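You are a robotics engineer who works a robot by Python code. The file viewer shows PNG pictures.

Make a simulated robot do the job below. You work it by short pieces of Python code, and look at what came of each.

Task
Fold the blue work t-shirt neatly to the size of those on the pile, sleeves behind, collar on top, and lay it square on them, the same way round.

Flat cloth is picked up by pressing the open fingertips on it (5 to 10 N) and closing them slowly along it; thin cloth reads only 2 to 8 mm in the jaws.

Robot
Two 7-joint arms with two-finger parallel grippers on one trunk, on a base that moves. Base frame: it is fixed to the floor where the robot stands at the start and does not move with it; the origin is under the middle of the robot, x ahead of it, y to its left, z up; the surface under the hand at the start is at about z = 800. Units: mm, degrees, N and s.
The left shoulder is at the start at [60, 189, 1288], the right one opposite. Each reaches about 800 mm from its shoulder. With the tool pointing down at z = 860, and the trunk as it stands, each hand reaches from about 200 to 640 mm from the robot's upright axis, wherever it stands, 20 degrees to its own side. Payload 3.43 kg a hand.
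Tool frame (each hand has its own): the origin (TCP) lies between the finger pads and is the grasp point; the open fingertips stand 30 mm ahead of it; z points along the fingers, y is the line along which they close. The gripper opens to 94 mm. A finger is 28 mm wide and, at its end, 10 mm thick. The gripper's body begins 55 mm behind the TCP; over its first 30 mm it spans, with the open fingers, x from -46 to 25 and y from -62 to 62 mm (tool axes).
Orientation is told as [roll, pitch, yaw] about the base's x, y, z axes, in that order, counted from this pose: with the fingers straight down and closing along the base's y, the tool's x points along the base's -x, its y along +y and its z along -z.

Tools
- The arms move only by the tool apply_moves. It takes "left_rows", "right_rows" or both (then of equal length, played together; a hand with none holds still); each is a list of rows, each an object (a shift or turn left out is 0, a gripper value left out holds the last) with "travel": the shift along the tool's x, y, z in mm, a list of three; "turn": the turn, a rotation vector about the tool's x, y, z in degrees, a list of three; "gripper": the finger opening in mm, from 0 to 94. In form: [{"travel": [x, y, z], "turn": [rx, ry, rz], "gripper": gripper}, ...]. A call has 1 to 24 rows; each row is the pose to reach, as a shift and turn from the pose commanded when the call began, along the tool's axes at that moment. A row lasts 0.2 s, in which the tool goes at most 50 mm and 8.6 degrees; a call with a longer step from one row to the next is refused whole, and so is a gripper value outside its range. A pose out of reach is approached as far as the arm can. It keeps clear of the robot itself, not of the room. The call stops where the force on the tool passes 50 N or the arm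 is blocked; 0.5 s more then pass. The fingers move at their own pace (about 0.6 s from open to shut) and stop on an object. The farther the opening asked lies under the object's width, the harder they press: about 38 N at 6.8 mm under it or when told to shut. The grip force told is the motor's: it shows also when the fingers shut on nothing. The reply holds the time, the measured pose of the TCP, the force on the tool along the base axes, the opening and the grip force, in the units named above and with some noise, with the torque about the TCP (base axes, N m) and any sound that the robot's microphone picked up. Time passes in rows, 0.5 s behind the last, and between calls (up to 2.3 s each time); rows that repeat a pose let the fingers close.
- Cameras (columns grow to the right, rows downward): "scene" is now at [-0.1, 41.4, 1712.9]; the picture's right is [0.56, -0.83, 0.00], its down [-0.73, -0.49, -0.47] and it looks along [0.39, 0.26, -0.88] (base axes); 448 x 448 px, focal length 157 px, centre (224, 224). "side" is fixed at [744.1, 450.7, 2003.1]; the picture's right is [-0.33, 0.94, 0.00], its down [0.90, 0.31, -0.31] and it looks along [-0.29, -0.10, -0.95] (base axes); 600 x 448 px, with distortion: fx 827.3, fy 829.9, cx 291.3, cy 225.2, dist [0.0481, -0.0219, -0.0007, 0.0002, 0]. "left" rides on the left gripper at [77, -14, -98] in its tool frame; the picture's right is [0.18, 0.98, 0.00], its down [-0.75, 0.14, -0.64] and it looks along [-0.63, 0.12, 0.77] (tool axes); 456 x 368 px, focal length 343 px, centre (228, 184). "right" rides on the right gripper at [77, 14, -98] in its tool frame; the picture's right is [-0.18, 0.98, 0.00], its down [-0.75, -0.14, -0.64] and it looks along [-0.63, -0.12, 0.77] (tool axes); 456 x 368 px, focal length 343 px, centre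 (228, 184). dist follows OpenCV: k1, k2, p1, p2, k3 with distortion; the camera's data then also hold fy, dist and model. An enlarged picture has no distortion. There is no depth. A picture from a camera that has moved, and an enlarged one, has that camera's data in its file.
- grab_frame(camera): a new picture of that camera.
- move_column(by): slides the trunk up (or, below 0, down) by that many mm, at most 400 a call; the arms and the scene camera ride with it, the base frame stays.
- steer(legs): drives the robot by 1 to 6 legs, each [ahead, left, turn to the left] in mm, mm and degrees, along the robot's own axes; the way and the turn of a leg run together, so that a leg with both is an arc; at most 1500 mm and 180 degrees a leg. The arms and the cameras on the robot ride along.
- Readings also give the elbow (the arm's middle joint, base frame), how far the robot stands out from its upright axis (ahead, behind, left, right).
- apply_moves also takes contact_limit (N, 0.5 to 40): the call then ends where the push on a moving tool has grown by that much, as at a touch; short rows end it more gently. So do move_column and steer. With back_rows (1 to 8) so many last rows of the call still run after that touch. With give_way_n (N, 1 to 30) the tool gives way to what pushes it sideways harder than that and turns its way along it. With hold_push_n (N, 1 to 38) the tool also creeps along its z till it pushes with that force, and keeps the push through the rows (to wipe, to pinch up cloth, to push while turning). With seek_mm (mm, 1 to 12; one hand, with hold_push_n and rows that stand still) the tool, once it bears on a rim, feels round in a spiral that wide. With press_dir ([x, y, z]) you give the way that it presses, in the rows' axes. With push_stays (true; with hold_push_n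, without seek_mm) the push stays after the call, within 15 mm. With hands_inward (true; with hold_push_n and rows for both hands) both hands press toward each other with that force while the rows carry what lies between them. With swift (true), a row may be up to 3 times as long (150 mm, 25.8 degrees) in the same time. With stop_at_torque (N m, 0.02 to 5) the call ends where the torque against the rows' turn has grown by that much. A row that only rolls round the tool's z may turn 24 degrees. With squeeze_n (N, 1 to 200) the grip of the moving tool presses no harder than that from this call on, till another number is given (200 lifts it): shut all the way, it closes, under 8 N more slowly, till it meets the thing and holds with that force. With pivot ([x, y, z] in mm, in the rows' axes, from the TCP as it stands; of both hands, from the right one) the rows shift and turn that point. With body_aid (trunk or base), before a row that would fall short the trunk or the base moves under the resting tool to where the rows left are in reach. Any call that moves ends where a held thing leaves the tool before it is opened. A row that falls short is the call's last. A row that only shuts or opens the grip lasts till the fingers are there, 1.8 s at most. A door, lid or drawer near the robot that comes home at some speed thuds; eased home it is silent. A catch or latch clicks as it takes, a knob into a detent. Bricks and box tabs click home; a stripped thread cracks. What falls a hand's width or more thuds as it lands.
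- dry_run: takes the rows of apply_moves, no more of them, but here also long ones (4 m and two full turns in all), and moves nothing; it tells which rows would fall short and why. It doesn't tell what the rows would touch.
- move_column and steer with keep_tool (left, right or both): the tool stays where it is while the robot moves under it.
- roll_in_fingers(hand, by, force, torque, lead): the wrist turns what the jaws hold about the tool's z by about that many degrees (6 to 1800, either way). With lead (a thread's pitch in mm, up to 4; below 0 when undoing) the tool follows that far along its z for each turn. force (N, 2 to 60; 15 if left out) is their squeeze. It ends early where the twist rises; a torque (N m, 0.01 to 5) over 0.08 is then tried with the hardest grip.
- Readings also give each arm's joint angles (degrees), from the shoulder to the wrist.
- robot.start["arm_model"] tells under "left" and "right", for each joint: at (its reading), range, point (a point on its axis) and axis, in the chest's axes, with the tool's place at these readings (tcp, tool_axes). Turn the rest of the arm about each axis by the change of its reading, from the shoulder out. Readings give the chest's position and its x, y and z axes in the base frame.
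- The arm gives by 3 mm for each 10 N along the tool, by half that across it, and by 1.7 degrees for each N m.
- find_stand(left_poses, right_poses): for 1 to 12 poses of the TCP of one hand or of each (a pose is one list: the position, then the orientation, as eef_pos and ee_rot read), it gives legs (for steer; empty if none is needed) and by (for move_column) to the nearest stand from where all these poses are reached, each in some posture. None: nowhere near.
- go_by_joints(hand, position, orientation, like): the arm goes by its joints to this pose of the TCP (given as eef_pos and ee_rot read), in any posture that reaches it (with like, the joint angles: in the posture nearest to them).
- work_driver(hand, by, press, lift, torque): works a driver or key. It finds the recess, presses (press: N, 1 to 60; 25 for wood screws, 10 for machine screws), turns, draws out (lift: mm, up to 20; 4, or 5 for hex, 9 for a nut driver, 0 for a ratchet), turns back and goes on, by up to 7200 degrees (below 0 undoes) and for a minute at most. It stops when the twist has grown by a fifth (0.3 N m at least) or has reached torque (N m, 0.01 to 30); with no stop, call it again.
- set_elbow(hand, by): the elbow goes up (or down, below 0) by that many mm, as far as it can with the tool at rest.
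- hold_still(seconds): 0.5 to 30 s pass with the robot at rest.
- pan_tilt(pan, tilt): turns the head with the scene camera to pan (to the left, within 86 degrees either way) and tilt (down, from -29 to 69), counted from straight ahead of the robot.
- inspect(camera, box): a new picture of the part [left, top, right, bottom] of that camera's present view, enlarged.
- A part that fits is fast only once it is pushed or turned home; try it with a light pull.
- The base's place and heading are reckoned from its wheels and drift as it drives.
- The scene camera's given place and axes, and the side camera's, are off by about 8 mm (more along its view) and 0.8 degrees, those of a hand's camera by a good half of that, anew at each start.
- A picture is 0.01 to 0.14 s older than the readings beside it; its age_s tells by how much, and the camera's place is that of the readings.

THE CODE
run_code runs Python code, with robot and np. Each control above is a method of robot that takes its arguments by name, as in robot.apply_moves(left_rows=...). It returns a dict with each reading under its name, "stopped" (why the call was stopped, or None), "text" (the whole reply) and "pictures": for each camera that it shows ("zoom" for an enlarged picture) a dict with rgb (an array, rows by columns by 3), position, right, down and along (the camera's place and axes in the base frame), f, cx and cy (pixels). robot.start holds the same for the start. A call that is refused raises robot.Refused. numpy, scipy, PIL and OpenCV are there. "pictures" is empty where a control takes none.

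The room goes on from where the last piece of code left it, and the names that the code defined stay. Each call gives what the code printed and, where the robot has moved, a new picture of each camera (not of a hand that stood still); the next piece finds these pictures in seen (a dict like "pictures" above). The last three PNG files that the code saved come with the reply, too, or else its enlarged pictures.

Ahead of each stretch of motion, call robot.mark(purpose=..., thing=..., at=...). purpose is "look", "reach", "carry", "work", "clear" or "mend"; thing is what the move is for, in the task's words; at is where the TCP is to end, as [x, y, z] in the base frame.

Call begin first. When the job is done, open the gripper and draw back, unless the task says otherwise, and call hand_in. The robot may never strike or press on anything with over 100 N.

Request:
begin()

```text
The code runs in /workdir/runs/start0.
time_s: 0.0
left_eef_pos: [357.7, 472.2, 1099.0]
left_ee_rot: [-0.5, 0.2, 0.2]
left_ft_force: [0.0, 0.0, 0.0]
left_moment: [0.0, 0.0, 0.0]
left_width: 94.0
left_grip_force: 0.0
left_joint angles: [43.7, 30.4, 18.4, 95.1, 0.3, 36.5, -43.8]
left_elbow: [220.9, 343.0, 1504.1]
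right_eef_pos: [352.0, 12.6, 1116.0]
right_ee_rot: [0.0, -0.2, 0.1]
right_ft_force: [0.0, 0.0, 0.0]
right_moment: [0.0, 0.0, 0.0]
right_width: 94.0
right_grip_force: 0.0
right_joint angles: [-34.6, 26.1, 8.9, 115.8, -0.2, 28.9, 34.6]
right_elbow: [216.1, -80.8, 1541.0]
trunk travel left (down, up): [-860.0, 130.0]
robot x, y, heading: [2.5, 2.4, 0.0]
stands out: [410.0, 230.0, 540.0, 280.0]
chest position: [1.6, 1.9, 1287.6]
chest axes: [[1.0, 0.0, -0.0013], [0.0, 1.0, -0.0015], [0.0013, 0.0015, 1.0]]
head pan, tilt: [34.0, 61.7]
at 0 s; pictures: scene, right, left, side
```

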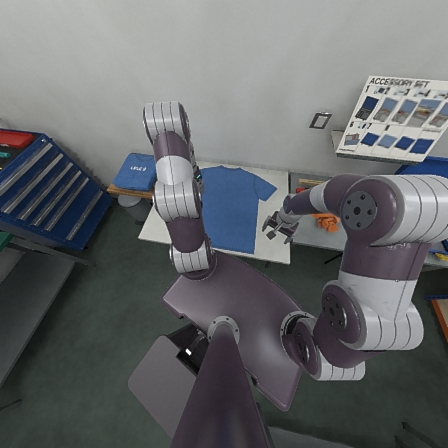

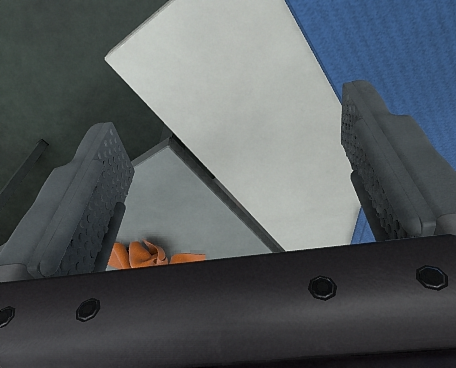

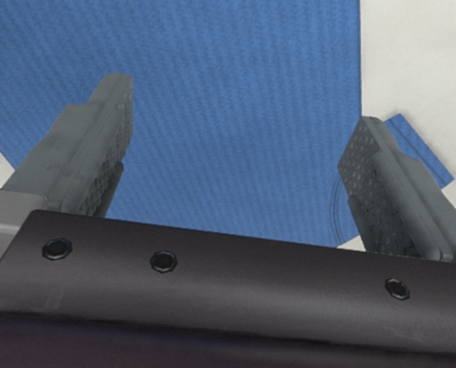

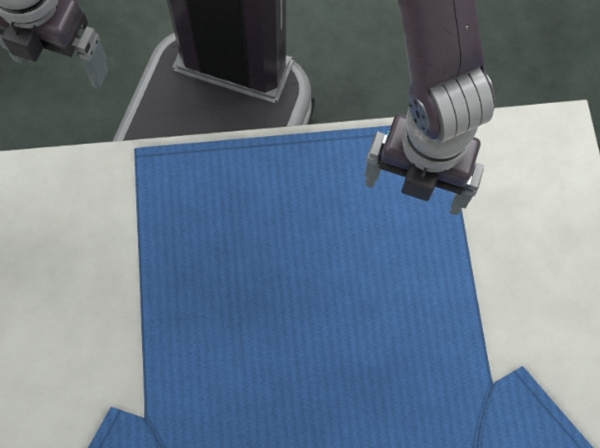

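```python
import json
for k,v in robot.start.items():
    if k not in('pictures','arm_model','text'): print(k,v)
print(robot.start['arm_model'])
for k,p in robot.start['pictures'].items():
    print(k,{a:b for a,b in p.items() if a!='rgb'})
r=robot.inspect(camera='scene',box=[95,130,305,280])
print(r.keys()); z1=r['pictures']['zoom']; print({a:b for a,b in z1.items() if a!='rgb'}, z1['rgb'].shape)
r=robot.inspect(camera='scene',box=[100,140,175,215]); z2=r['pictures']['zoom']
r=robot.inspect(camera='scene',box=[190,150,300,260]); z3=r['pictures']['zoom']
```

```text
stopped None
time_s 0.0
left_eef_pos [357.7, 472.2, 1099.0]
left_ee_rot [-0.5, 0.2, 0.2]
left_ft_force [0.0, 0.0, 0.0]
left_moment [0.0, 0.0, 0.0]
left_width 94.0
left_grip_force 0.0
left_joint angles [43.7, 30.4, 18.4, 95.1, 0.3, 36.5, -43.8]
left_elbow [220.9, 343.0, 1504.1]
right_eef_pos [352.0, 12.6, 1116.0]
right_ee_rot [0.0, -0.2, 0.1]
right_ft_force [0.0, 0.0, 0.0]
right_moment [0.0, 0.0, 0.0]
right_width 94.0
right_grip_force 0.0
right_joint angles [-34.6, 26.1, 8.9, 115.8, -0.2, 28.9, 34.6]
right_elbow [216.1, -80.8, 1541.0]
trunk travel left (down, up) [-860.0, 130.0]
robot x, y, heading [2.5, 2.4, 0.0]
stands out [410.0, 230.0, 540.0, 280.0]
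chest position [1.6, 1.9, 1287.6]
chest axes [[1.0, 0.0, -0.0013], [0.0, 1.0, -0.0015], [0.0013, 0.0015, 1.0]]
head pan, tilt [34.0, 61.7]
{'left': {'at': [43.68, 30.37, 18.43, 95.08, 0.33, 36.52, -43.77], 'range': [[-129.0, 129.0], [-18.0, 155.0], [-26.0, 95.0], [2.0, 147.0], [-164.0, 164.0], [-115.0, 55.0], [-172.0, 172.0]], 'point': [[58.5, 187.1, -99.2], [58.3, 186.9, 0.8], [116.2, 242.2, 137.9], [219.0, 340.3, 216.6], [276.2, 395.0, 167.3], [354.8, 470.1, 18.9], [354.7, 469.7, -51.1]], 'axis': [[-0.0013, -0.0015, 1.0], [-0.6907, 0.7232, 0.0002], [-0.6907, 0.7232, 0.0002], [-0.6907, 0.7232, 0.0002], [-0.4272, -0.4082, 0.8067], [-0.6941, 0.7199, -0.0033], [0.0015, 0.006, 1.0]], 'slides': [False, False, False, False, False, False, False], 'tcp': [354.5, 468.9, -186.1], 'tool_axes': [[-1.0, -0.0031, 0.0015], [-0.0031, 1.0, -0.006], [-0.0015, -0.006, -1.0]]}, 'right': {'at': [-34.56, 26.07, 8.93, 115.78, -0.18, 28.92, 34.63], 'range': [[-129.0, 129.0], [-18.0, 155.0], [-26.0, 95.0], [2.0, 147.0], [-164.0, 164.0], [-115.0, 55.0], [-172.0, 172.0]], 'point': [[58.5, -190.6, -99.8], [58.3, -190.7, 0.2], [115.6, -151.4, 142.9], [213.8, -83.8, 253.3], [273.6, -42.6, 194.9], [347.8, 8.6, 34.5], [348.3, 8.8, -35.5]], 'axis': [[0.0013, 0.0015, -1.0], [-0.5672, 0.8236, 0.0005], [-0.5672, 0.8236, 0.0005], [-0.5672, 0.8236, 0.0005], [0.4032, 0.2782, -0.8718], [-0.5695, 0.822, -0.0011], [0.0065, 0.0032, -1.0]], 'slides': [False, False, False, False, False, False, False], 'tcp': [349.1, 9.3, -170.5], 'tool_axes': [[-1.0, -0.0016, -0.0065], [-0.0016, 1.0, 0.0032], [0.0065, 0.0032, -1.0]]}}
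scene {'position': array([-1.0000e-01,  4.1400e+01,  1.7129e+03]), 'right': array([ 5.589e-01, -8.292e-01,  5.000e-04]), 'down': array([-0.7309, -0.4929, -0.4721]), 'along': array([ 0.3917,  0.2635, -0.8816]), 'f': 156.8, 'cx': 224.0, 'cy': 224.0, 'age_s': 0.041}
right {'position': array([ 274.2,   26.8, 1213.3]), 'right': array([0.1818, 0.9833, 0.0019]), 'down': array([ 0.7517, -0.1403,  0.6444]), 'along': array([ 0.634 , -0.1157, -0.7646]), 'f': 342.9, 'cx': 228.0, 'cy': 184.0, 'age_s': 0.023}
left {'position': array([ 280.9,  457.9, 1197.7]), 'right': array([-0.1878,  0.9822, -0.0068]), 'down': array([0.7559, 0.1489, 0.6375]), 'along': array([ 0.6272,  0.1145, -0.7704]), 'f': 342.9, 'cx': 228.0, 'cy': 184.0, 'age_s': 0.045}
side {'position': array([ 744.1,  450.7, 2003.1]), 'right': array([-0.3275,  0.9449,  0.    ]), 'down': array([ 0.899 ,  0.3116, -0.3079]), 'along': array([-0.2909, -0.1008, -0.9514]), 'f': 827.3, 'cx': 291.3, 'cy': 225.2, 'fy': 829.9, 'dist': array([ 0.0481, -0.0219, -0.0007,  0.0002,  0.    ]), 'model': 'radial', 'age_s': 0.094}
dict_keys(['stopped', 'text', '2.13 times; it has an f, cx and cy of its own', 'pictures'])
{'position': array([-1.0000e-01,  4.1400e+01,  1.7129e+03]), 'right': array([ 5.589e-01, -8.292e-01,  5.000e-04]), 'down': array([-0.7309, -0.4929, -0.4721]), 'along': array([ 0.3917,  0.2635, -0.8816]), 'f': 334.6, 'cx': 275.2, 'cy': 264.5, 'age_s': 0.041} (448, 448, 3)
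at 0 s; pictures: 002_zoom.png, 003_zoom.png, 004_zoom.png
```

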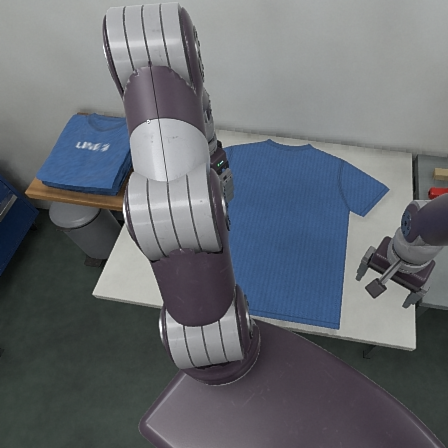

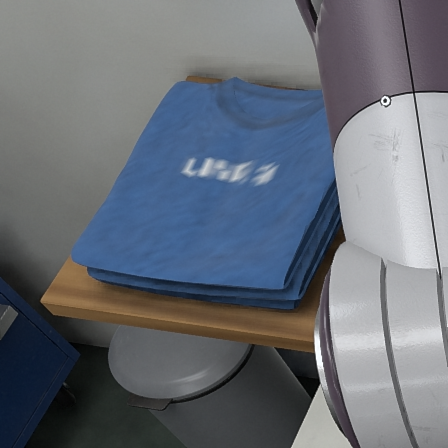

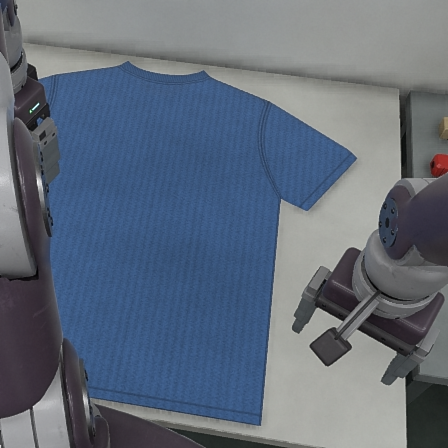

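```python
import cv2
from PIL import Image, ImageDraw
from scipy.spatial.transform import Rotation as Rot
def ray(p,u,v):
    if 'dist' in p and p.get('dist') is not None:
        K=np.array([[p['f'],0,p['cx']],[0,p.get('fy',p['f']),p['cy']],[0,0,1]])
        x,y=cv2.undistortPoints(np.array([[[u,v]]],float),K,np.array(p['dist'],float))[0,0]
    else:
        x=(u-p['cx'])/p['f']; y=(v-p['cy'])/p['f']
    d=np.array(p['along'])+x*np.array(p['right'])+y*np.array(p['down'])
    return np.array(p['position'],float),d/np.linalg.norm(d)
def onz(p,u,v,z):
    o,d=ray(p,u,v); return o+d*(z-o[2])/d[2]
def proj(p,P):
    P=np.asarray(P,float); q=P-np.array(p['position'])
    zz=q@np.array(p['along']); x=q@np.array(p['right'])/zz; y=q@np.array(p['down'])/zz
    if 'dist' in p and p.get('dist') is not None:
        k1,k2,p1,p2,k3=p['dist']; r2=x*x+y*y; s=1+k1*r2+k2*r2**2+k3*r2**3
        x,y=x*s+2*p1*x*y+p2*(r2+2*x*x), y*s+p1*(r2+2*y*y)+2*p2*x*y
    u=p['cx']+p['f']*x; v=p['cy']+p.get('fy',p['f'])*y
    u=np.where(zz>1,u,-1e4)
    return np.stack([u,v],-1)
def tri(*obs):
    A=np.zeros((3,3));b=np.zeros(3);R=[]
    for p,u,v in obs:
        o,d=ray(p,u,v);M=np.eye(3)-np.outer(d,d);A+=M;b+=M@o;R.append((o,M))
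    P=np.linalg.solve(A,b);return P,[round(float(np.linalg.norm(M@(P-o))),1) for o,M in R]
def ortho(p,z,xr=(0,1100),yr=(-300,1300),s=0.6,name=None,grid=100):
    W=int((yr[1]-yr[0])*s);H=int((xr[1]-xr[0])*s)
    Y=yr[1]-np.arange(W)/s;X=xr[1]-np.arange(H)/s
    YY,XX=np.meshgrid(Y,X);uv=proj(p,np.stack([XX,YY,np.full_like(XX,z)],-1)).astype(np.float32)
    im=cv2.remap(np.ascontiguousarray(p['rgb']),uv[...,0],uv[...,1],cv2.INTER_CUBIC)
    I=Image.fromarray(im);D=ImageDraw.Draw(I,'RGBA')
    if grid:
      for x in range(int(np.ceil(xr[0]/grid))*grid,xr[1]+1,grid):
        D.line([(0,(xr[1]-x)*s),(W,(xr[1]-x)*s)],fill=(255,255,0,70));D.text((2,(xr[1]-x)*s),str(x),fill=(255,0,0,255))
      for y in range(int(np.ceil(yr[0]/grid))*grid,yr[1]+1,grid):
        D.line([((yr[1]-y)*s,0),((yr[1]-y)*s,H)],fill=(255,255,0,70));D.text(((yr[1]-y)*s+2,2),str(y),fill=(255,0,0,255))
    if name:I.save(name)
    return I
S0=robot.start['pictures']
ortho(z1,800,name='a.png');ortho(S0['side'],800,name='b.png')
for nm,uv in dict(hemR=(262,425),pitR=(280,199),cuffRlo=(306,210),cuffRhi=(357,158),shR=(269,101),neckR=(206,71),neckL=(128,62),tabfarR=(399,89)).items(): print(nm,onz(z3,*uv,800).round())
for nm,uv in dict(hemR=(135,149),pitR=(146,417),cuffRlo=(112,407),pitL=(493,383),cuffLlo=(522,367),tabnearL=(587,100),tabedge=(0,150)).items(): print(nm,onz(S0['side'],*uv,800).round())
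for nm,uv in dict(nearL=(93,295),nearR=(416,348),farR=(412,153)).items(): print(nm,onz(z1,*uv,800).round())
print(tri((z3,262,425),(S0['side'],135,149)),tri((z3,280,199),(S0['side'],146,417)),tri((z1,93,295),(S0['side'],587,100)))
print(tri((z1,416,348),(S0['right'],105,58)))
```

```text
hemR [336.  49. 800.]
pitR [717. 221. 800.]
cuffRlo [721. 172. 800.]
cuffRhi [879. 148. 800.]
shR [915. 351. 800.]
neckR [917. 495. 800.]
neckL [850. 640. 800.]
tabfarR [1087.  154.  800.]
hemR [338.  50. 800.]
pitR [713. 222. 800.]
cuffRlo [716. 171. 800.]
pitL [506. 674. 800.]
cuffLlo [470. 708. 800.]
tabnearL [ 24. 700. 800.]
tabedge [ 409. -148.  800.]
nearL [ 20. 703. 800.]
nearR [ 406. -149.  800.]
farR [1089.  153.  800.]
(array([337.19648195,  48.87098781, 797.00075796]), [0.1, 0.1]) (array([713.46976442, 221.58562101, 803.31445004]), [1.0, 1.0]) (array([ 21.44648979, 702.26756579, 798.08707131]), [1.9, 1.9])
(array([ 395.10401338, -142.93443361,  814.0098695 ]), [5.1, 5.1])
at 0 s; pictures: a.png, b.png
```

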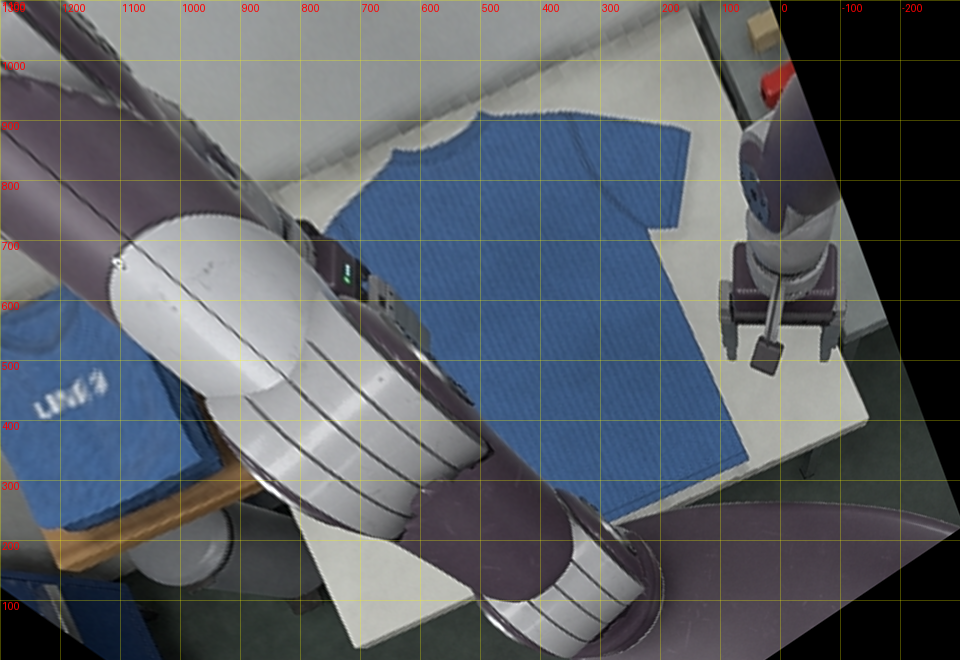

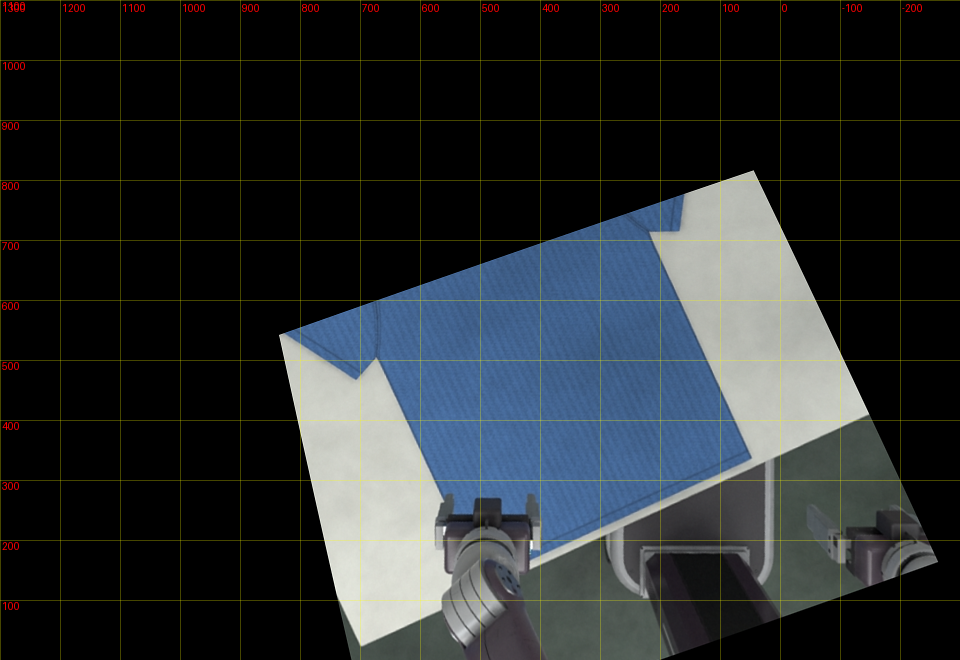

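```python
r=robot.inspect(camera='side',box=[90,0,340,187]); zs=r['pictures']['zoom']
r=robot.inspect(camera='scene',box=[110,220,340,448]); z4=r['pictures']['zoom']
for z in (200,250,300,350,400):
    print(z,[onz(S0['side'],*uv,z).round()[:2] for uv in [(173,68),(276,100),(292,58),(160,40),(305,70),(116,140)]])
print([m for m in dir(robot) if not m.startswith('_')])
```

```text
200 [array([ -92., -144.]), array([-93., 122.]), array([-212.,  121.]), array([-152., -202.]), array([-192.,  162.]), array([ 129., -201.])]
250 [array([ -68., -127.]), array([-70., 131.]), array([-186.,  130.]), array([-127., -184.]), array([-166.,  170.]), array([ 146., -183.])]
300 [array([ -45., -111.]), array([-47., 140.]), array([-159.,  139.]), array([-103., -166.]), array([-140.,  178.]), array([ 163., -165.])]
350 [array([-22., -94.]), array([-24., 149.]), array([-133.,  148.]), array([ -78., -147.]), array([-114.,  186.]), array([ 180., -147.])]
400 [array([  1., -78.]), array([ -0., 158.]), array([-106.,  158.]), array([ -53., -129.]), array([-88., 194.]), array([ 197., -129.])]
['Refused', 'start']
at 0 s; pictures: 005_zoom.png, 006_zoom.png
```

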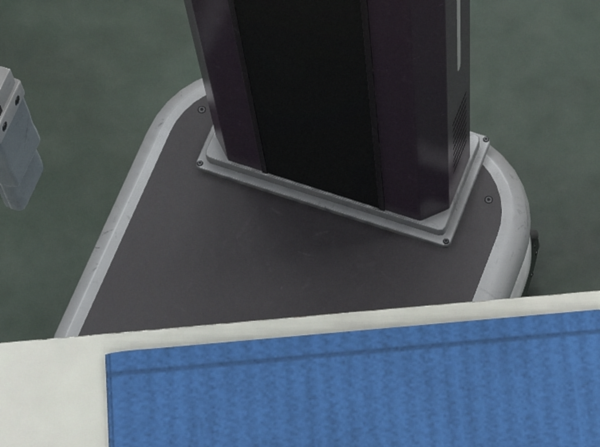

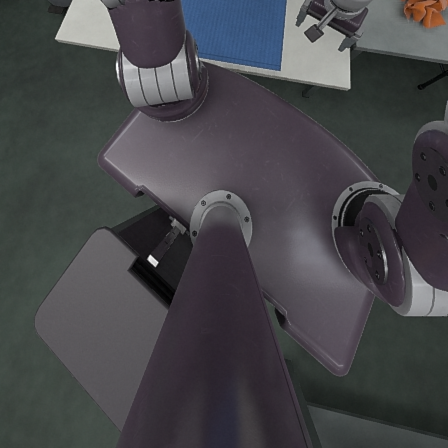

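```python
TH=np.radians(24.4)
Rt=np.array([[np.cos(TH),-np.sin(TH),0],[np.sin(TH),np.cos(TH),0],[0,0,1]])
def T2B(P): return np.asarray(P,float)@Rt.T
def B2T(P): return np.asarray(P,float)@Rt
def camT(p):
    q=dict(p)
    for k in('position','right','down','along'): q[k]=B2T(p[k])
    return q
for nm,uv in dict(hemR=(262,425),pitR=(280,199),cuffRlo=(306,210),cuffRhi=(357,158),shR=(269,101),neckR=(206,71),neckL=(128,62),tabfarR=(399,89)).items(): print(nm,B2T(onz(z3,*uv,800)).round())
for nm,uv in dict(hemR=(135,149),pitR=(146,417),cuffRlo=(112,407),pitL=(493,383),cuffLlo=(522,367),tabnearL=(587,100),tabedge=(0,150)).items(): print(nm,B2T(onz(S0['side'],*uv,800)).round())
for z in (800,850,900,950,1000):
    print(z,[B2T(onz(z2,*uv,z)).round()[:2].tolist() for uv in [(72,260),(290,289),(178,82),(235,78),(42,300),(190,76)]])
ortho(camT(z2),880,xr=(450,1100),yr=(500,1150),s=1.2,name='a.png',grid=50)
AM=robot.start['arm_model']
def fk(hand,q):
    m=AM[hand];R=np.eye(3);t=np.zeros(3);pts=[]
    for i in range(7):
        p=np.array(m['point'][i]);ax=np.array(m['axis'][i]);pts.append(R@p+t)
        Ri=Rot.from_rotvec(ax/np.linalg.norm(ax)*np.radians(q[i]-m['at'][i])).as_matrix()
        t=t+R@(p-Ri@p);R=R@Ri
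    return R@np.array(m['tcp'])+t, R@np.array(m['tool_axes']).T, np.array(pts)
print(fk('left',[0,90,0,2,0,0,0]))
```

```text
hemR [326. -94. 800.]
pitR [744. -94. 800.]
cuffRlo [ 728. -141.  800.]
cuffRhi [ 862. -228.  800.]
shR [978. -58. 800.]
neckR [1040.   72.  800.]
neckL [1039.  231.  800.]
tabfarR [1053. -309.  800.]
hemR [329. -94. 800.]
pitR [741. -92. 800.]
cuffRlo [ 723. -140.  800.]
pitL [739. 405. 800.]
cuffLlo [720. 450. 800.]
tabnearL [311. 628. 800.]
tabedge [ 311. -304.  800.]
800 [[703.0, 1022.0], [704.0, 728.0], [1045.0, 1040.0], [1067.0, 962.0], [636.0, 1027.0], [1060.0, 1029.0]]
850 [[665.0, 968.0], [666.0, 690.0], [989.0, 985.0], [1010.0, 912.0], [602.0, 972.0], [1003.0, 975.0]]
900 [[628.0, 915.0], [629.0, 653.0], [933.0, 930.0], [952.0, 861.0], [568.0, 918.0], [946.0, 920.0]]
950 [[590.0, 861.0], [591.0, 615.0], [876.0, 876.0], [895.0, 810.0], [534.0, 864.0], [889.0, 866.0]]
1000 [[553.0, 807.0], [554.0, 577.0], [820.0, 821.0], [837.0, 760.0], [500.0, 810.0], [832.0, 812.0]]
(array([852.18683987, 187.0730151 , -14.91248319]), array([[-3.38134627e-02, -5.06880991e-05,  9.99446651e-01],
       [ 1.48975130e-03,  1.00002168e+00,  1.06101951e-04],
       [-9.99432984e-01,  1.50134882e-03, -3.38323775e-02]]), array([[ 58.5       , 187.1       , -99.2       ],
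       [ 58.28484393, 186.96218352,   0.80007357],
       [217.05162856, 186.99990376,   0.92920913],
       [375.78282266, 187.01885459, -33.56061052],
       [463.44663291, 187.01692663,  -1.78835268],
       [647.29979165, 187.03037285,  -7.9968826 ],
       [717.26152058, 187.04870312, -10.34765883]]))
at 0 s; pictures: a.png
```

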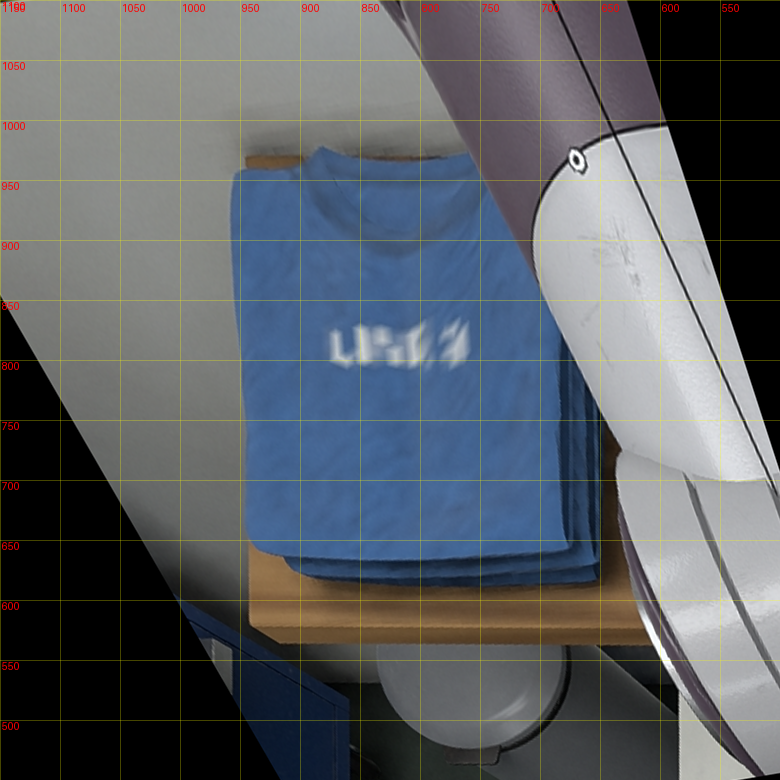

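```python
ortho(z4,1190,xr=(-300,300),yr=(-400,400),s=1.0,name='a.png',grid=50)
r=robot.inspect(camera='scene',box=[235,215,325,305]); z5=r['pictures']['zoom']
r=robot.inspect(camera='scene',box=[105,185,195,275]); z6=r['pictures']['zoom']
Image.fromarray(np.hstack([z5['rgb'],z6['rgb']])).save('b.png')
ortho(camT(S0['scene']),0,xr=(-900,1200),yr=(-900,1800),s=0.36,name='c.png',grid=200)
```

```text
at 0 s; pictures: a.png, b.png, c.png
```

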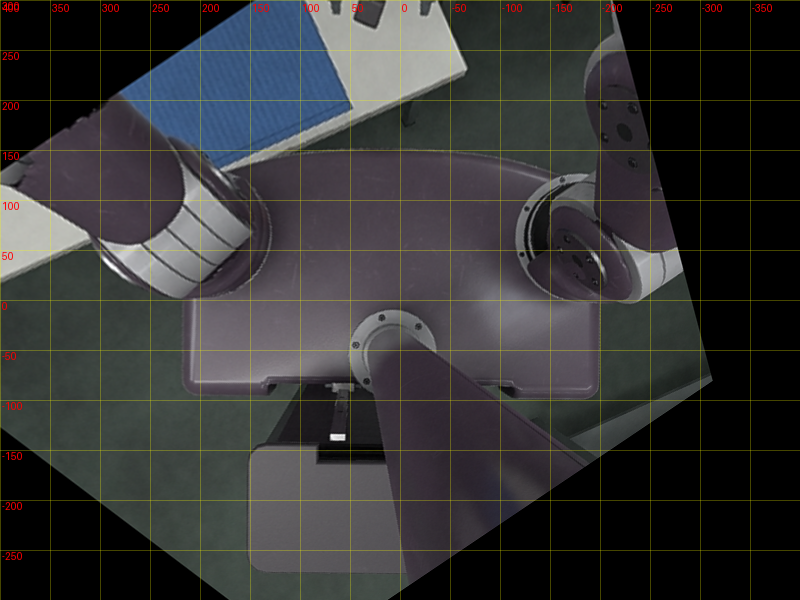

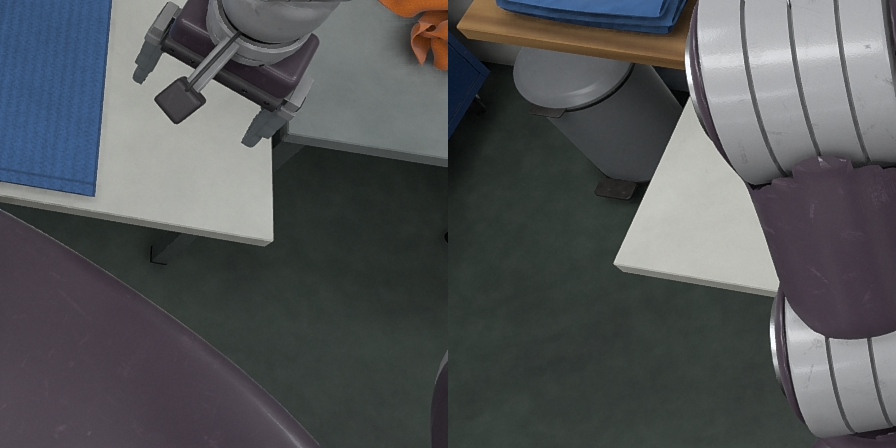

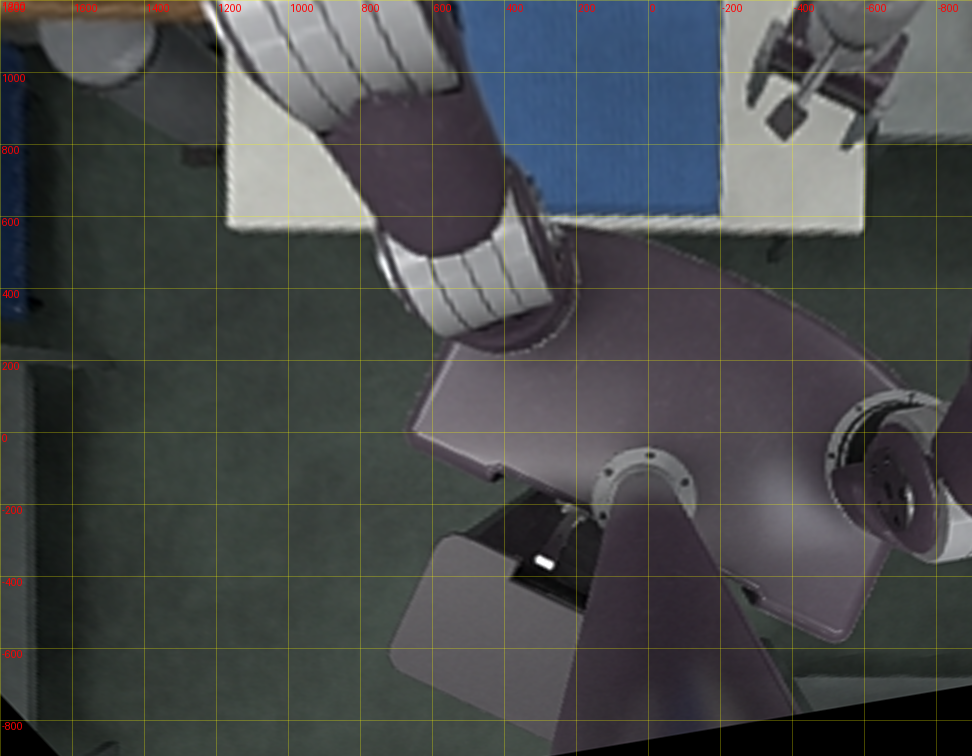

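```python
for nm,(c,uv) in dict(tabcornerR=('right',(105,58)),edgeR1=('right',(286,0)),edgeR2=('right',(341,110)),sleeveR=('right',(360,208)),edgeL1=('left',(360,0)),edgeL2=('left',(361,115)),cuffLlo=('left',(400,113)),neck=('left',(357,236))).items():
    print(nm,B2T(onz(S0[c],*uv,800)).round())
from scipy.optimize import least_squares
R0=np.diag([-1.,1,-1])
def Rx(d): return Rot.from_euler('x',d,degrees=True).as_matrix()
def Ry(d): return Rot.from_euler('y',d,degrees=True).as_matrix()
def Rz(d): return Rot.from_euler('z',d,degrees=True).as_matrix()
def ori(yaw=0,out=0,roll=0):
    # table frame: yaw of the closing line, 'out' tilts the fingers ahead about the closing line, roll>0 points the fingers to +l
    return Rx(roll)@Rz(yaw)@Ry(-out)@R0
def tcp_from_tip(tip,R): return np.asarray(tip,float)-30*R[:,2]
_c={}
for h in('left','right'):
    m=AM[h];_c[h]=(np.array(m['point']),np.array([np.array(a)/np.linalg.norm(a) for a in m['axis']]),np.array(m['at']),np.array(m['tcp']),np.array(m['tool_axes']).T,np.array(m['range']))
def rod(a,t):
    K=np.array([[0,-a[2],a[1]],[a[2],0,-a[0]],[-a[1],a[0],0]]);return np.eye(3)+np.sin(t)*K+(1-np.cos(t))*K@K
def fk(hand,q,jac=False):
    P,A,at,tcp,TA,_=_c[hand];R=np.eye(3);t=np.zeros(3);pts=[];ax=[]
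    for i in range(7):
        pts.append(R@P[i]+t);ax.append(R@A[i]);Ri=rod(A[i],np.radians(q[i]-at[i]));t=t+R@(P[i]-Ri@P[i]);R=R@Ri
    if jac: return R@tcp+t,R@TA,np.array(pts),np.array(ax)
    return R@tcp+t,R@TA,np.array(pts)
def ik(hand,p,R,q0,mar=4):
    rg=_c[hand][5];lo=rg[:,0]+mar;hi=rg[:,1]-mar;q=np.clip(np.array(q0,float),lo,hi)
    for it in range(60):
        t,Rr,pts,ax=fk(hand,q,True)
        e=np.r_[p-t,200*Rot.from_matrix(R@Rr.T).as_rotvec()]
        if np.linalg.norm(e)<0.5:break
        J=np.vstack([np.cross(ax,t-pts).T,200*ax.T])
        w=np.ones(7)
        for k in range(3):
            Jw=J*w;dq=np.degrees(w*(Jw.T@np.linalg.solve(Jw@Jw.T+100*np.eye(6),e)))
            bad=((q<=lo+1e-6)&(dq<0))|((q>=hi-1e-6)&(dq>0))
            if not bad.any():break
            w[bad]=0
        dq*=min(1,20/max(1e-9,np.abs(dq).max()));q=np.clip(q+dq,lo,hi)
    return q,np.linalg.norm(e)
def to_chest(st,p,R):
    Rh=Rz(st[2]);return Rh.T@(np.asarray(p,float)-np.array([st[0],st[1],1288+st[3]])),Rh.T@R
def spheres(hand,q):
    t,R,pts=fk(hand,q);S=[]
    for (a,b,r) in[(0,1,65),(1,2,55),(2,3,52),(3,4,50),(4,5,45),(5,6,42)]:
        for s in np.linspace(0,1,4):S.append([*(pts[a]*(1-s)+pts[b]*s),r])
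    for v,r in[((-10,35,-75),38),((-10,-35,-75),38),((77,0,-98),28),((0,25,-10),25),((0,-25,-10),25)]:S.append([*(t+R@np.array(v)),r])
    return np.array(S)
def clear(ql,qr):
    A=spheres('left',ql);B=spheres('right',qr)
    d=(np.linalg.norm(A[:,None,:3]-B[None,:,:3],axis=2)-A[:,None,3]-B[None,:,3]).min()
    C=np.vstack([A[12:],B[12:]]);lo=np.array([-90,-225,-200]);hi=np.array([135,225,-85])
    d2=(np.linalg.norm(np.maximum(0,np.maximum(lo-C[:,:3],C[:,:3]-hi)),axis=1)-C[:,3]).min()
    return d,d2
def test(st,L,Rr,verbose=False):
    ql=np.array([0,30,18,95,0,36,0.]);qr=ql.copy();we=0;wc=1e9
    for (pl,Rl),(pr,R_) in zip(L,Rr):
        ql,el=ik('left',*to_chest(st,pl,Rl),ql);qr,er=ik('right',*to_chest(st,pr,R_),qr);c=clear(ql,qr)
        if verbose:print(ql.round(),round(el,1),qr.round(),round(er,1),np.round(c))
        we=max(we,el,er);wc=min(wc,*c)
    return we,wc
def colclear(st):
    return 311-max(st[0]+(Rz(st[2])@np.array([x,y,0]))[0] for x,y in[(-70,130),(-70,-130),(-230,130),(-230,-130)])
def P_(tip,**k):
    R=ori(**k);return tcp_from_tip(tip,R),R
far=[P_((835,-180,800),yaw=-30,out=25),P_((835,13,985),yaw=-15,out=20,roll=-10),P_((835,225,825),yaw=0,out=20,roll=-30)]
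near=[P_((350,-60,800)),P_((350,13,885),roll=-10),P_((350,100,825),roll=-30)]
res=[]
for a in(150,190,230):
  for l in(150,200,250,300):
    for hd in(-30,-45,-60):
      for dz in(0,-60,-120):
        st=(a,l,hd,dz);e,c=test(st,far,near)
        if e<1:res.append((round(c),round(colclear(st)),st))
print(sorted(res,reverse=True)[:25])
```

```text
tabcornerR [ 300. -295.  800.]
edgeR1 [369. -86. 800.]
edgeR2 [528. -90. 800.]
sleeveR [ 717. -136.  800.]
edgeL1 [554. 413. 800.]
edgeL2 [691. 415. 800.]
cuffLlo [700. 463. 800.]
neck [927. 409. 800.]
[(-45, 79, (190, 200, -45, -120)), (-45, 43, (190, 250, -60, -120)), (-45, 39, (230, 200, -45, -120)), (-45, 3, (230, 250, -60, -60)), (-45, 3, (230, 250, -60, -120)), (-45, 3, (230, 200, -60, -120)), (-45, 3, (230, 150, -60, 0)), (-45, 3, (230, 150, -60, -60)), (-45, 3, (230, 150, -60, -120)), (-46, 77, (230, 150, -30, -120)), (-51, 39, (230, 150, -45, -120)), (-53, 43, (190, 200, -60, -120)), (-57, 43, (190, 150, -60, -120)), (-58, 83, (150, 200, -60, -60)), (-59, 83, (150, 150, -60, 0)), (-60, 39, (230, 200, -45, -60)), (-64, 3, (230, 200, -60, -60)), (-67, 39, (230, 150, -45, -60)), (-68, 43, (190, 150, -60, -60)), (-68, 3, (230, 200, -60, 0)), (-69, 119, (150, 150, -45, -120)), (-72, 43, (190, 150, -60, 0)), (-73, 83, (150, 200, -60, -120)), (-73, 39, (230, 150, -45, 0)), (-76, 79, (190, 150, -45, -120))]
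at 0 s; pictures: none, as the robot has not moved
```

```python
import time
t0=time.time()
for nm,far,near in [
 ('A',[P_((835,-180,800),yaw=-30,out=35),P_((835,13,985),yaw=-15,out=25,roll=-10),P_((835,225,825),yaw=0,out=20,roll=-30)],
      [P_((355,-60,800),out=-10),P_((355,13,885),out=-15,roll=-10),P_((355,100,825),out=-20,roll=-15)]),]:
  res=[]
  for a in(150,190,220):
   for l in(250,300,350):
    for hd in(-35,-50,-65):
      for dz in(0,-60,-120,-180):
        st=(a,l,hd,dz);e,c=test(st,far,near)
        res.append((round(e),-round(c),round(colclear(st)),st))
  print(nm,sorted([r for r in res if r[0]<25],key=lambda r:r[1]+2*r[0])[:14])
print(time.time()-t0)
```

```text
A [(0, -74, 3, (220, 350, -65, -180)), (12, -87, 33, (190, 350, -65, -180)), (0, -58, 73, (150, 300, -65, -180)), (9, -74, 3, (220, 350, -65, -120)), (0, -42, 33, (190, 300, -65, -120)), (0, -42, 33, (190, 300, -65, -180)), (10, -57, 73, (150, 300, -65, -120)), (0, -34, 3, (220, 300, -65, -60)), (2, -36, 106, (150, 250, -50, -180)), (0, -30, 36, (220, 300, -50, -180)), (0, -29, 3, (220, 300, -65, -120)), (0, -29, 3, (220, 300, -65, -180)), (0, -25, 36, (220, 250, -50, -60)), (0, -13, 73, (150, 250, -65, -120))]
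2.50597882270813
at 0 s; pictures: none, as the robot has not moved
```

```python
ST=dict(robot.start)
def poseB(h,s=None):
    s=s or ST
    return np.array(s[h+'_eef_pos'],float),Rot.from_euler('xyz',s[h+'_ee_rot'],degrees=True).as_matrix()@R0
def overlay(p,s=None,scale=1):
    I=Image.fromarray(p['rgb']);I=I.resize((I.width*scale,I.height*scale),Image.BICUBIC);D=ImageDraw.Draw(I);s=s or ST
    for h in('left','right'):
        t,R=poseB(h,s);w=s[h+'_width']/2
        for sg in(1,-1):
            pts=[t+R@np.array([x,sg*y,30]) for x,y in[(-8,w),(8,w),(8,w+10),(-8,w+10),(-8,w)]]
            D.line([tuple(u*scale) for u in proj(p,pts)],fill=(255,0,0))
    return I
za=robot.inspect(camera='side',box=[350,100,500,212])['pictures']['zoom']
zb=robot.inspect(camera='side',box=[0,0,150,112])['pictures']['zoom']
zc=robot.inspect(camera='scene',box=[250,190,325,265])['pictures']['zoom']
overlay(za).save('a.png');overlay(zb).save('b.png')
Image.fromarray(np.hstack([np.array(overlay(zc))[:368],np.array(overlay(S0['left'])),np.array(overlay(S0['right']))])).save('c.png')
```

```text
at 0 s; pictures: a.png, b.png, c.png
```

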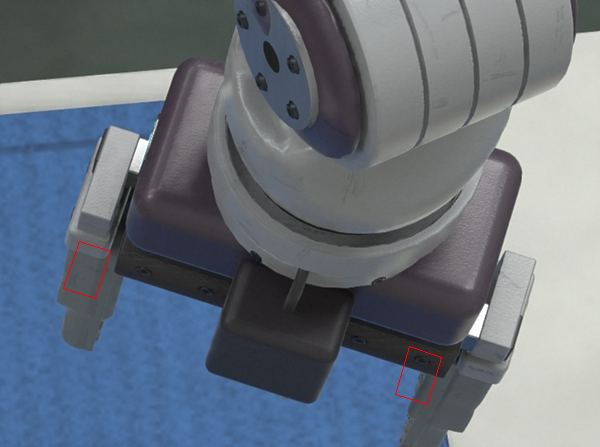

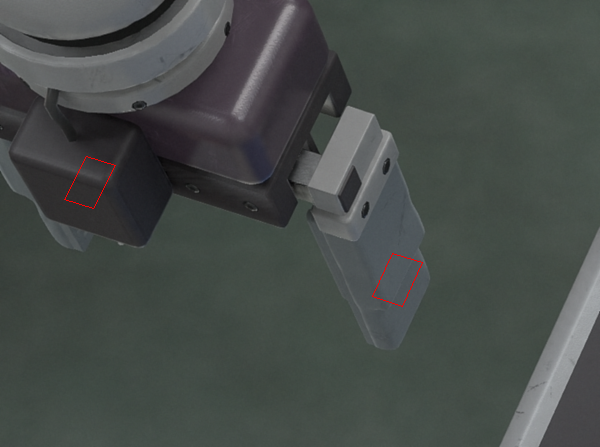

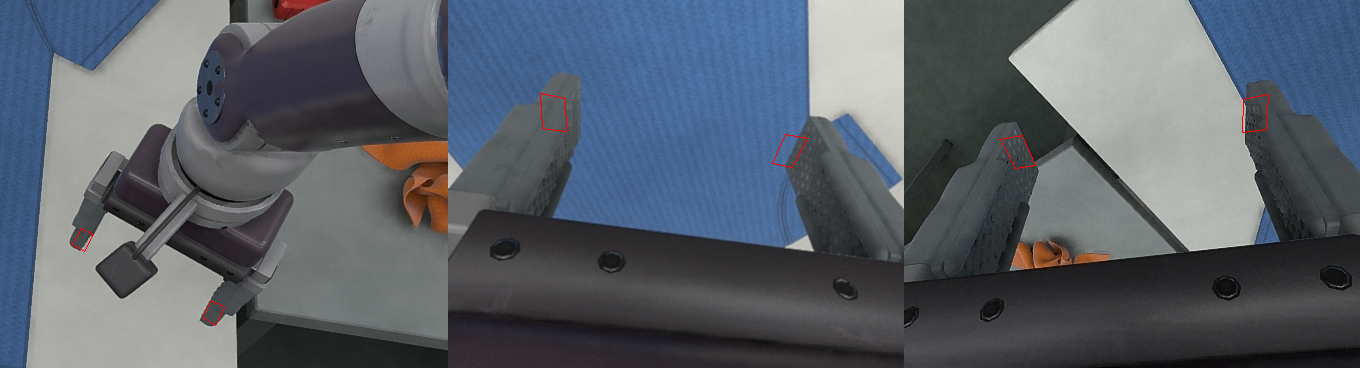

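```python
HIST=[dict(state={k:v for k,v in ST.items() if k!='pictures'},pics=dict(S0,z1=z1,z2=z2,z3=z3,za=za,zb=zb,zc=zc))]
def upd(r,show=True):
    global ST
    ST.update({k:v for k,v in r.items() if k!='pictures'})
    if show:
        print('stopped:',r['stopped'],'t',ST['time_s'],'stand',np.round(stand(),1))
        for h in('left','right'):
            p,R=poseT(h);print(' ',h,'tip',(p+30*R[:,2]).round(1),'z',R[:,2].round(2),'y',R[:,1].round(2),'w',ST[h+'_width'],'F',ST[h+'_ft_force'],'q',np.round(ST[h+'_joint angles']))
    return r
def poseT(h,s=None):
    p,R=poseB(h,s);return B2T(p),Rt.T@R
def stand(s=None):
    s=s or ST
    x,y,hd=s['robot x, y, heading'];p=B2T([x,y,0]);return np.array([p[0],p[1],hd-24.4,s['chest position'][2]-1288])
def leg_to(a,l,hd,st=None):
    st=stand() if st is None else st
    d=(Rz(st[2]).T@np.array([a-st[0],l-st[1],0]))[:2];th=np.radians(hd-st[2])
    if abs(th)>1e-4:
        V=np.array([[np.sin(th),-(1-np.cos(th))],[1-np.cos(th),np.sin(th)]])/th;d=np.linalg.solve(V,d)
    return [round(float(d[0]),1),round(float(d[1]),1),round(float(hd-st[2]),1)]
def mark(purpose,thing,atT): robot.mark(purpose=purpose,thing=thing,at=[round(float(v),1) for v in T2B(atT)])
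lg=leg_to(170,305,-62);print(lg)
mark('reach','blue work t-shirt',(755,211,1099))
r=upd(robot.steer(legs=[lg]));print(r['text'])
```

```text
[-88.0, 341.7, -37.6]
stopped: None t 3.0 stand [ 1.649e+02  3.042e+02 -6.350e+01 -3.000e-01]
  left tip [ 745.6  195.3 1068.9] z [-0.01 -0.   -1.  ] y [ 0.89  0.45 -0.01] w 94.0 F [0.0, 0.0, -0.1] q [ 44.  30.  18.  95.   0.  37. -44.]
  right tip [ 332.8   -5.3 1086.2] z [ 0. -0. -1.] y [ 0.89  0.45 -0.  ] w 94.0 F [-0.2, 0.3, 0.1] q [-34.  26.   9. 116.  -0.  29.  35.]
time_s: 3.0
left_eef_pos: [598.7, 486.0, 1098.9]
left_ee_rot: [-0.6, 0.3, -38.9]
left_ft_force: [0.0, 0.0, -0.1]
left_moment: [0.0, 0.01, 0.01]
left_width: 94.0
left_grip_force: 0.1
left_joint angles: [43.6, 30.4, 18.4, 95.1, 0.3, 36.6, -43.7]
left_elbow: [411.1, 471.0, 1504.0]
right_eef_pos: [305.2, 132.8, 1116.2]
right_ee_rot: [-0.1, -0.2, -38.9]
right_ft_force: [-0.2, 0.3, 0.1]
right_moment: [-0.05, -0.03, 0.0]
right_width: 94.0
right_grip_force: 0.0
right_joint angles: [-34.5, 26.1, 8.9, 115.7, -0.2, 29.0, 34.6]
right_elbow: [140.0, 145.0, 1540.9]
trunk travel left (down, up): [-860.0, 130.0]
robot x, y, heading: [24.5, 345.1, -39.1]
stands out: [410.0, 260.0, 540.0, 280.0]
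chest position: [26.5, 345.2, 1287.7]
chest axes: [[0.7766, -0.63, -0.0012], [0.63, 0.7766, -0.0018], [0.0021, 0.0006, 1.0]]
head pan, tilt: [34.0, 61.7]
at 3 s; pictures: scene, right, left, side
```

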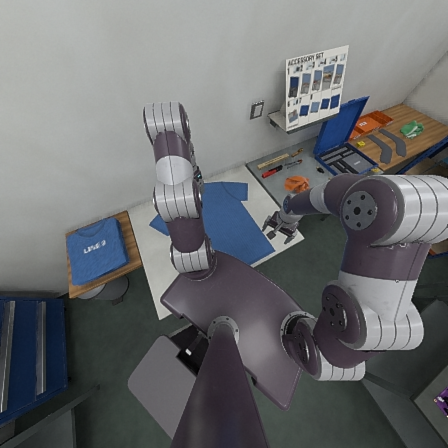

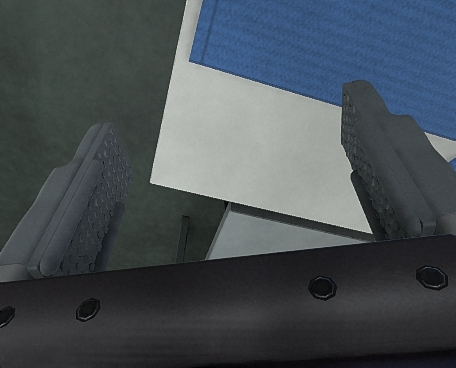

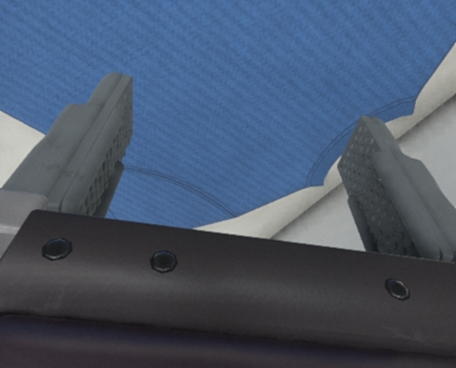

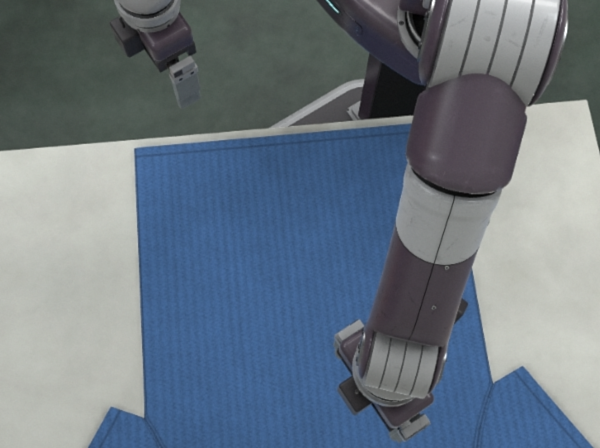

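```python
S1=dict(seen)
def zoom(c,box): return robot.inspect(camera=c,box=[int(b) for b in box])['pictures']['zoom']
p1=zoom('scene',[58,205,153,300]);p2=zoom('scene',[195,160,310,275]);p3=zoom('scene',[120,195,245,320])
sa=zoom('side',[110,0,260,112]);sb=zoom('side',[310,336,460,448]);sc=zoom('side',[300,0,500,150])
HIST.append(dict(state=dict(ST),pics=dict(S1,p1=p1,p2=p2,p3=p3,sa=sa,sb=sb)))
Image.fromarray(np.hstack([p1['rgb'],p2['rgb'],p3['rgb']])).save('a.png')
Image.fromarray(np.hstack([np.array(overlay(sa)),np.array(overlay(sb))])).save('b.png')
Image.fromarray(sc['rgb']).save('c.png')
```

```text
at 3 s; pictures: a.png, b.png, c.png
```

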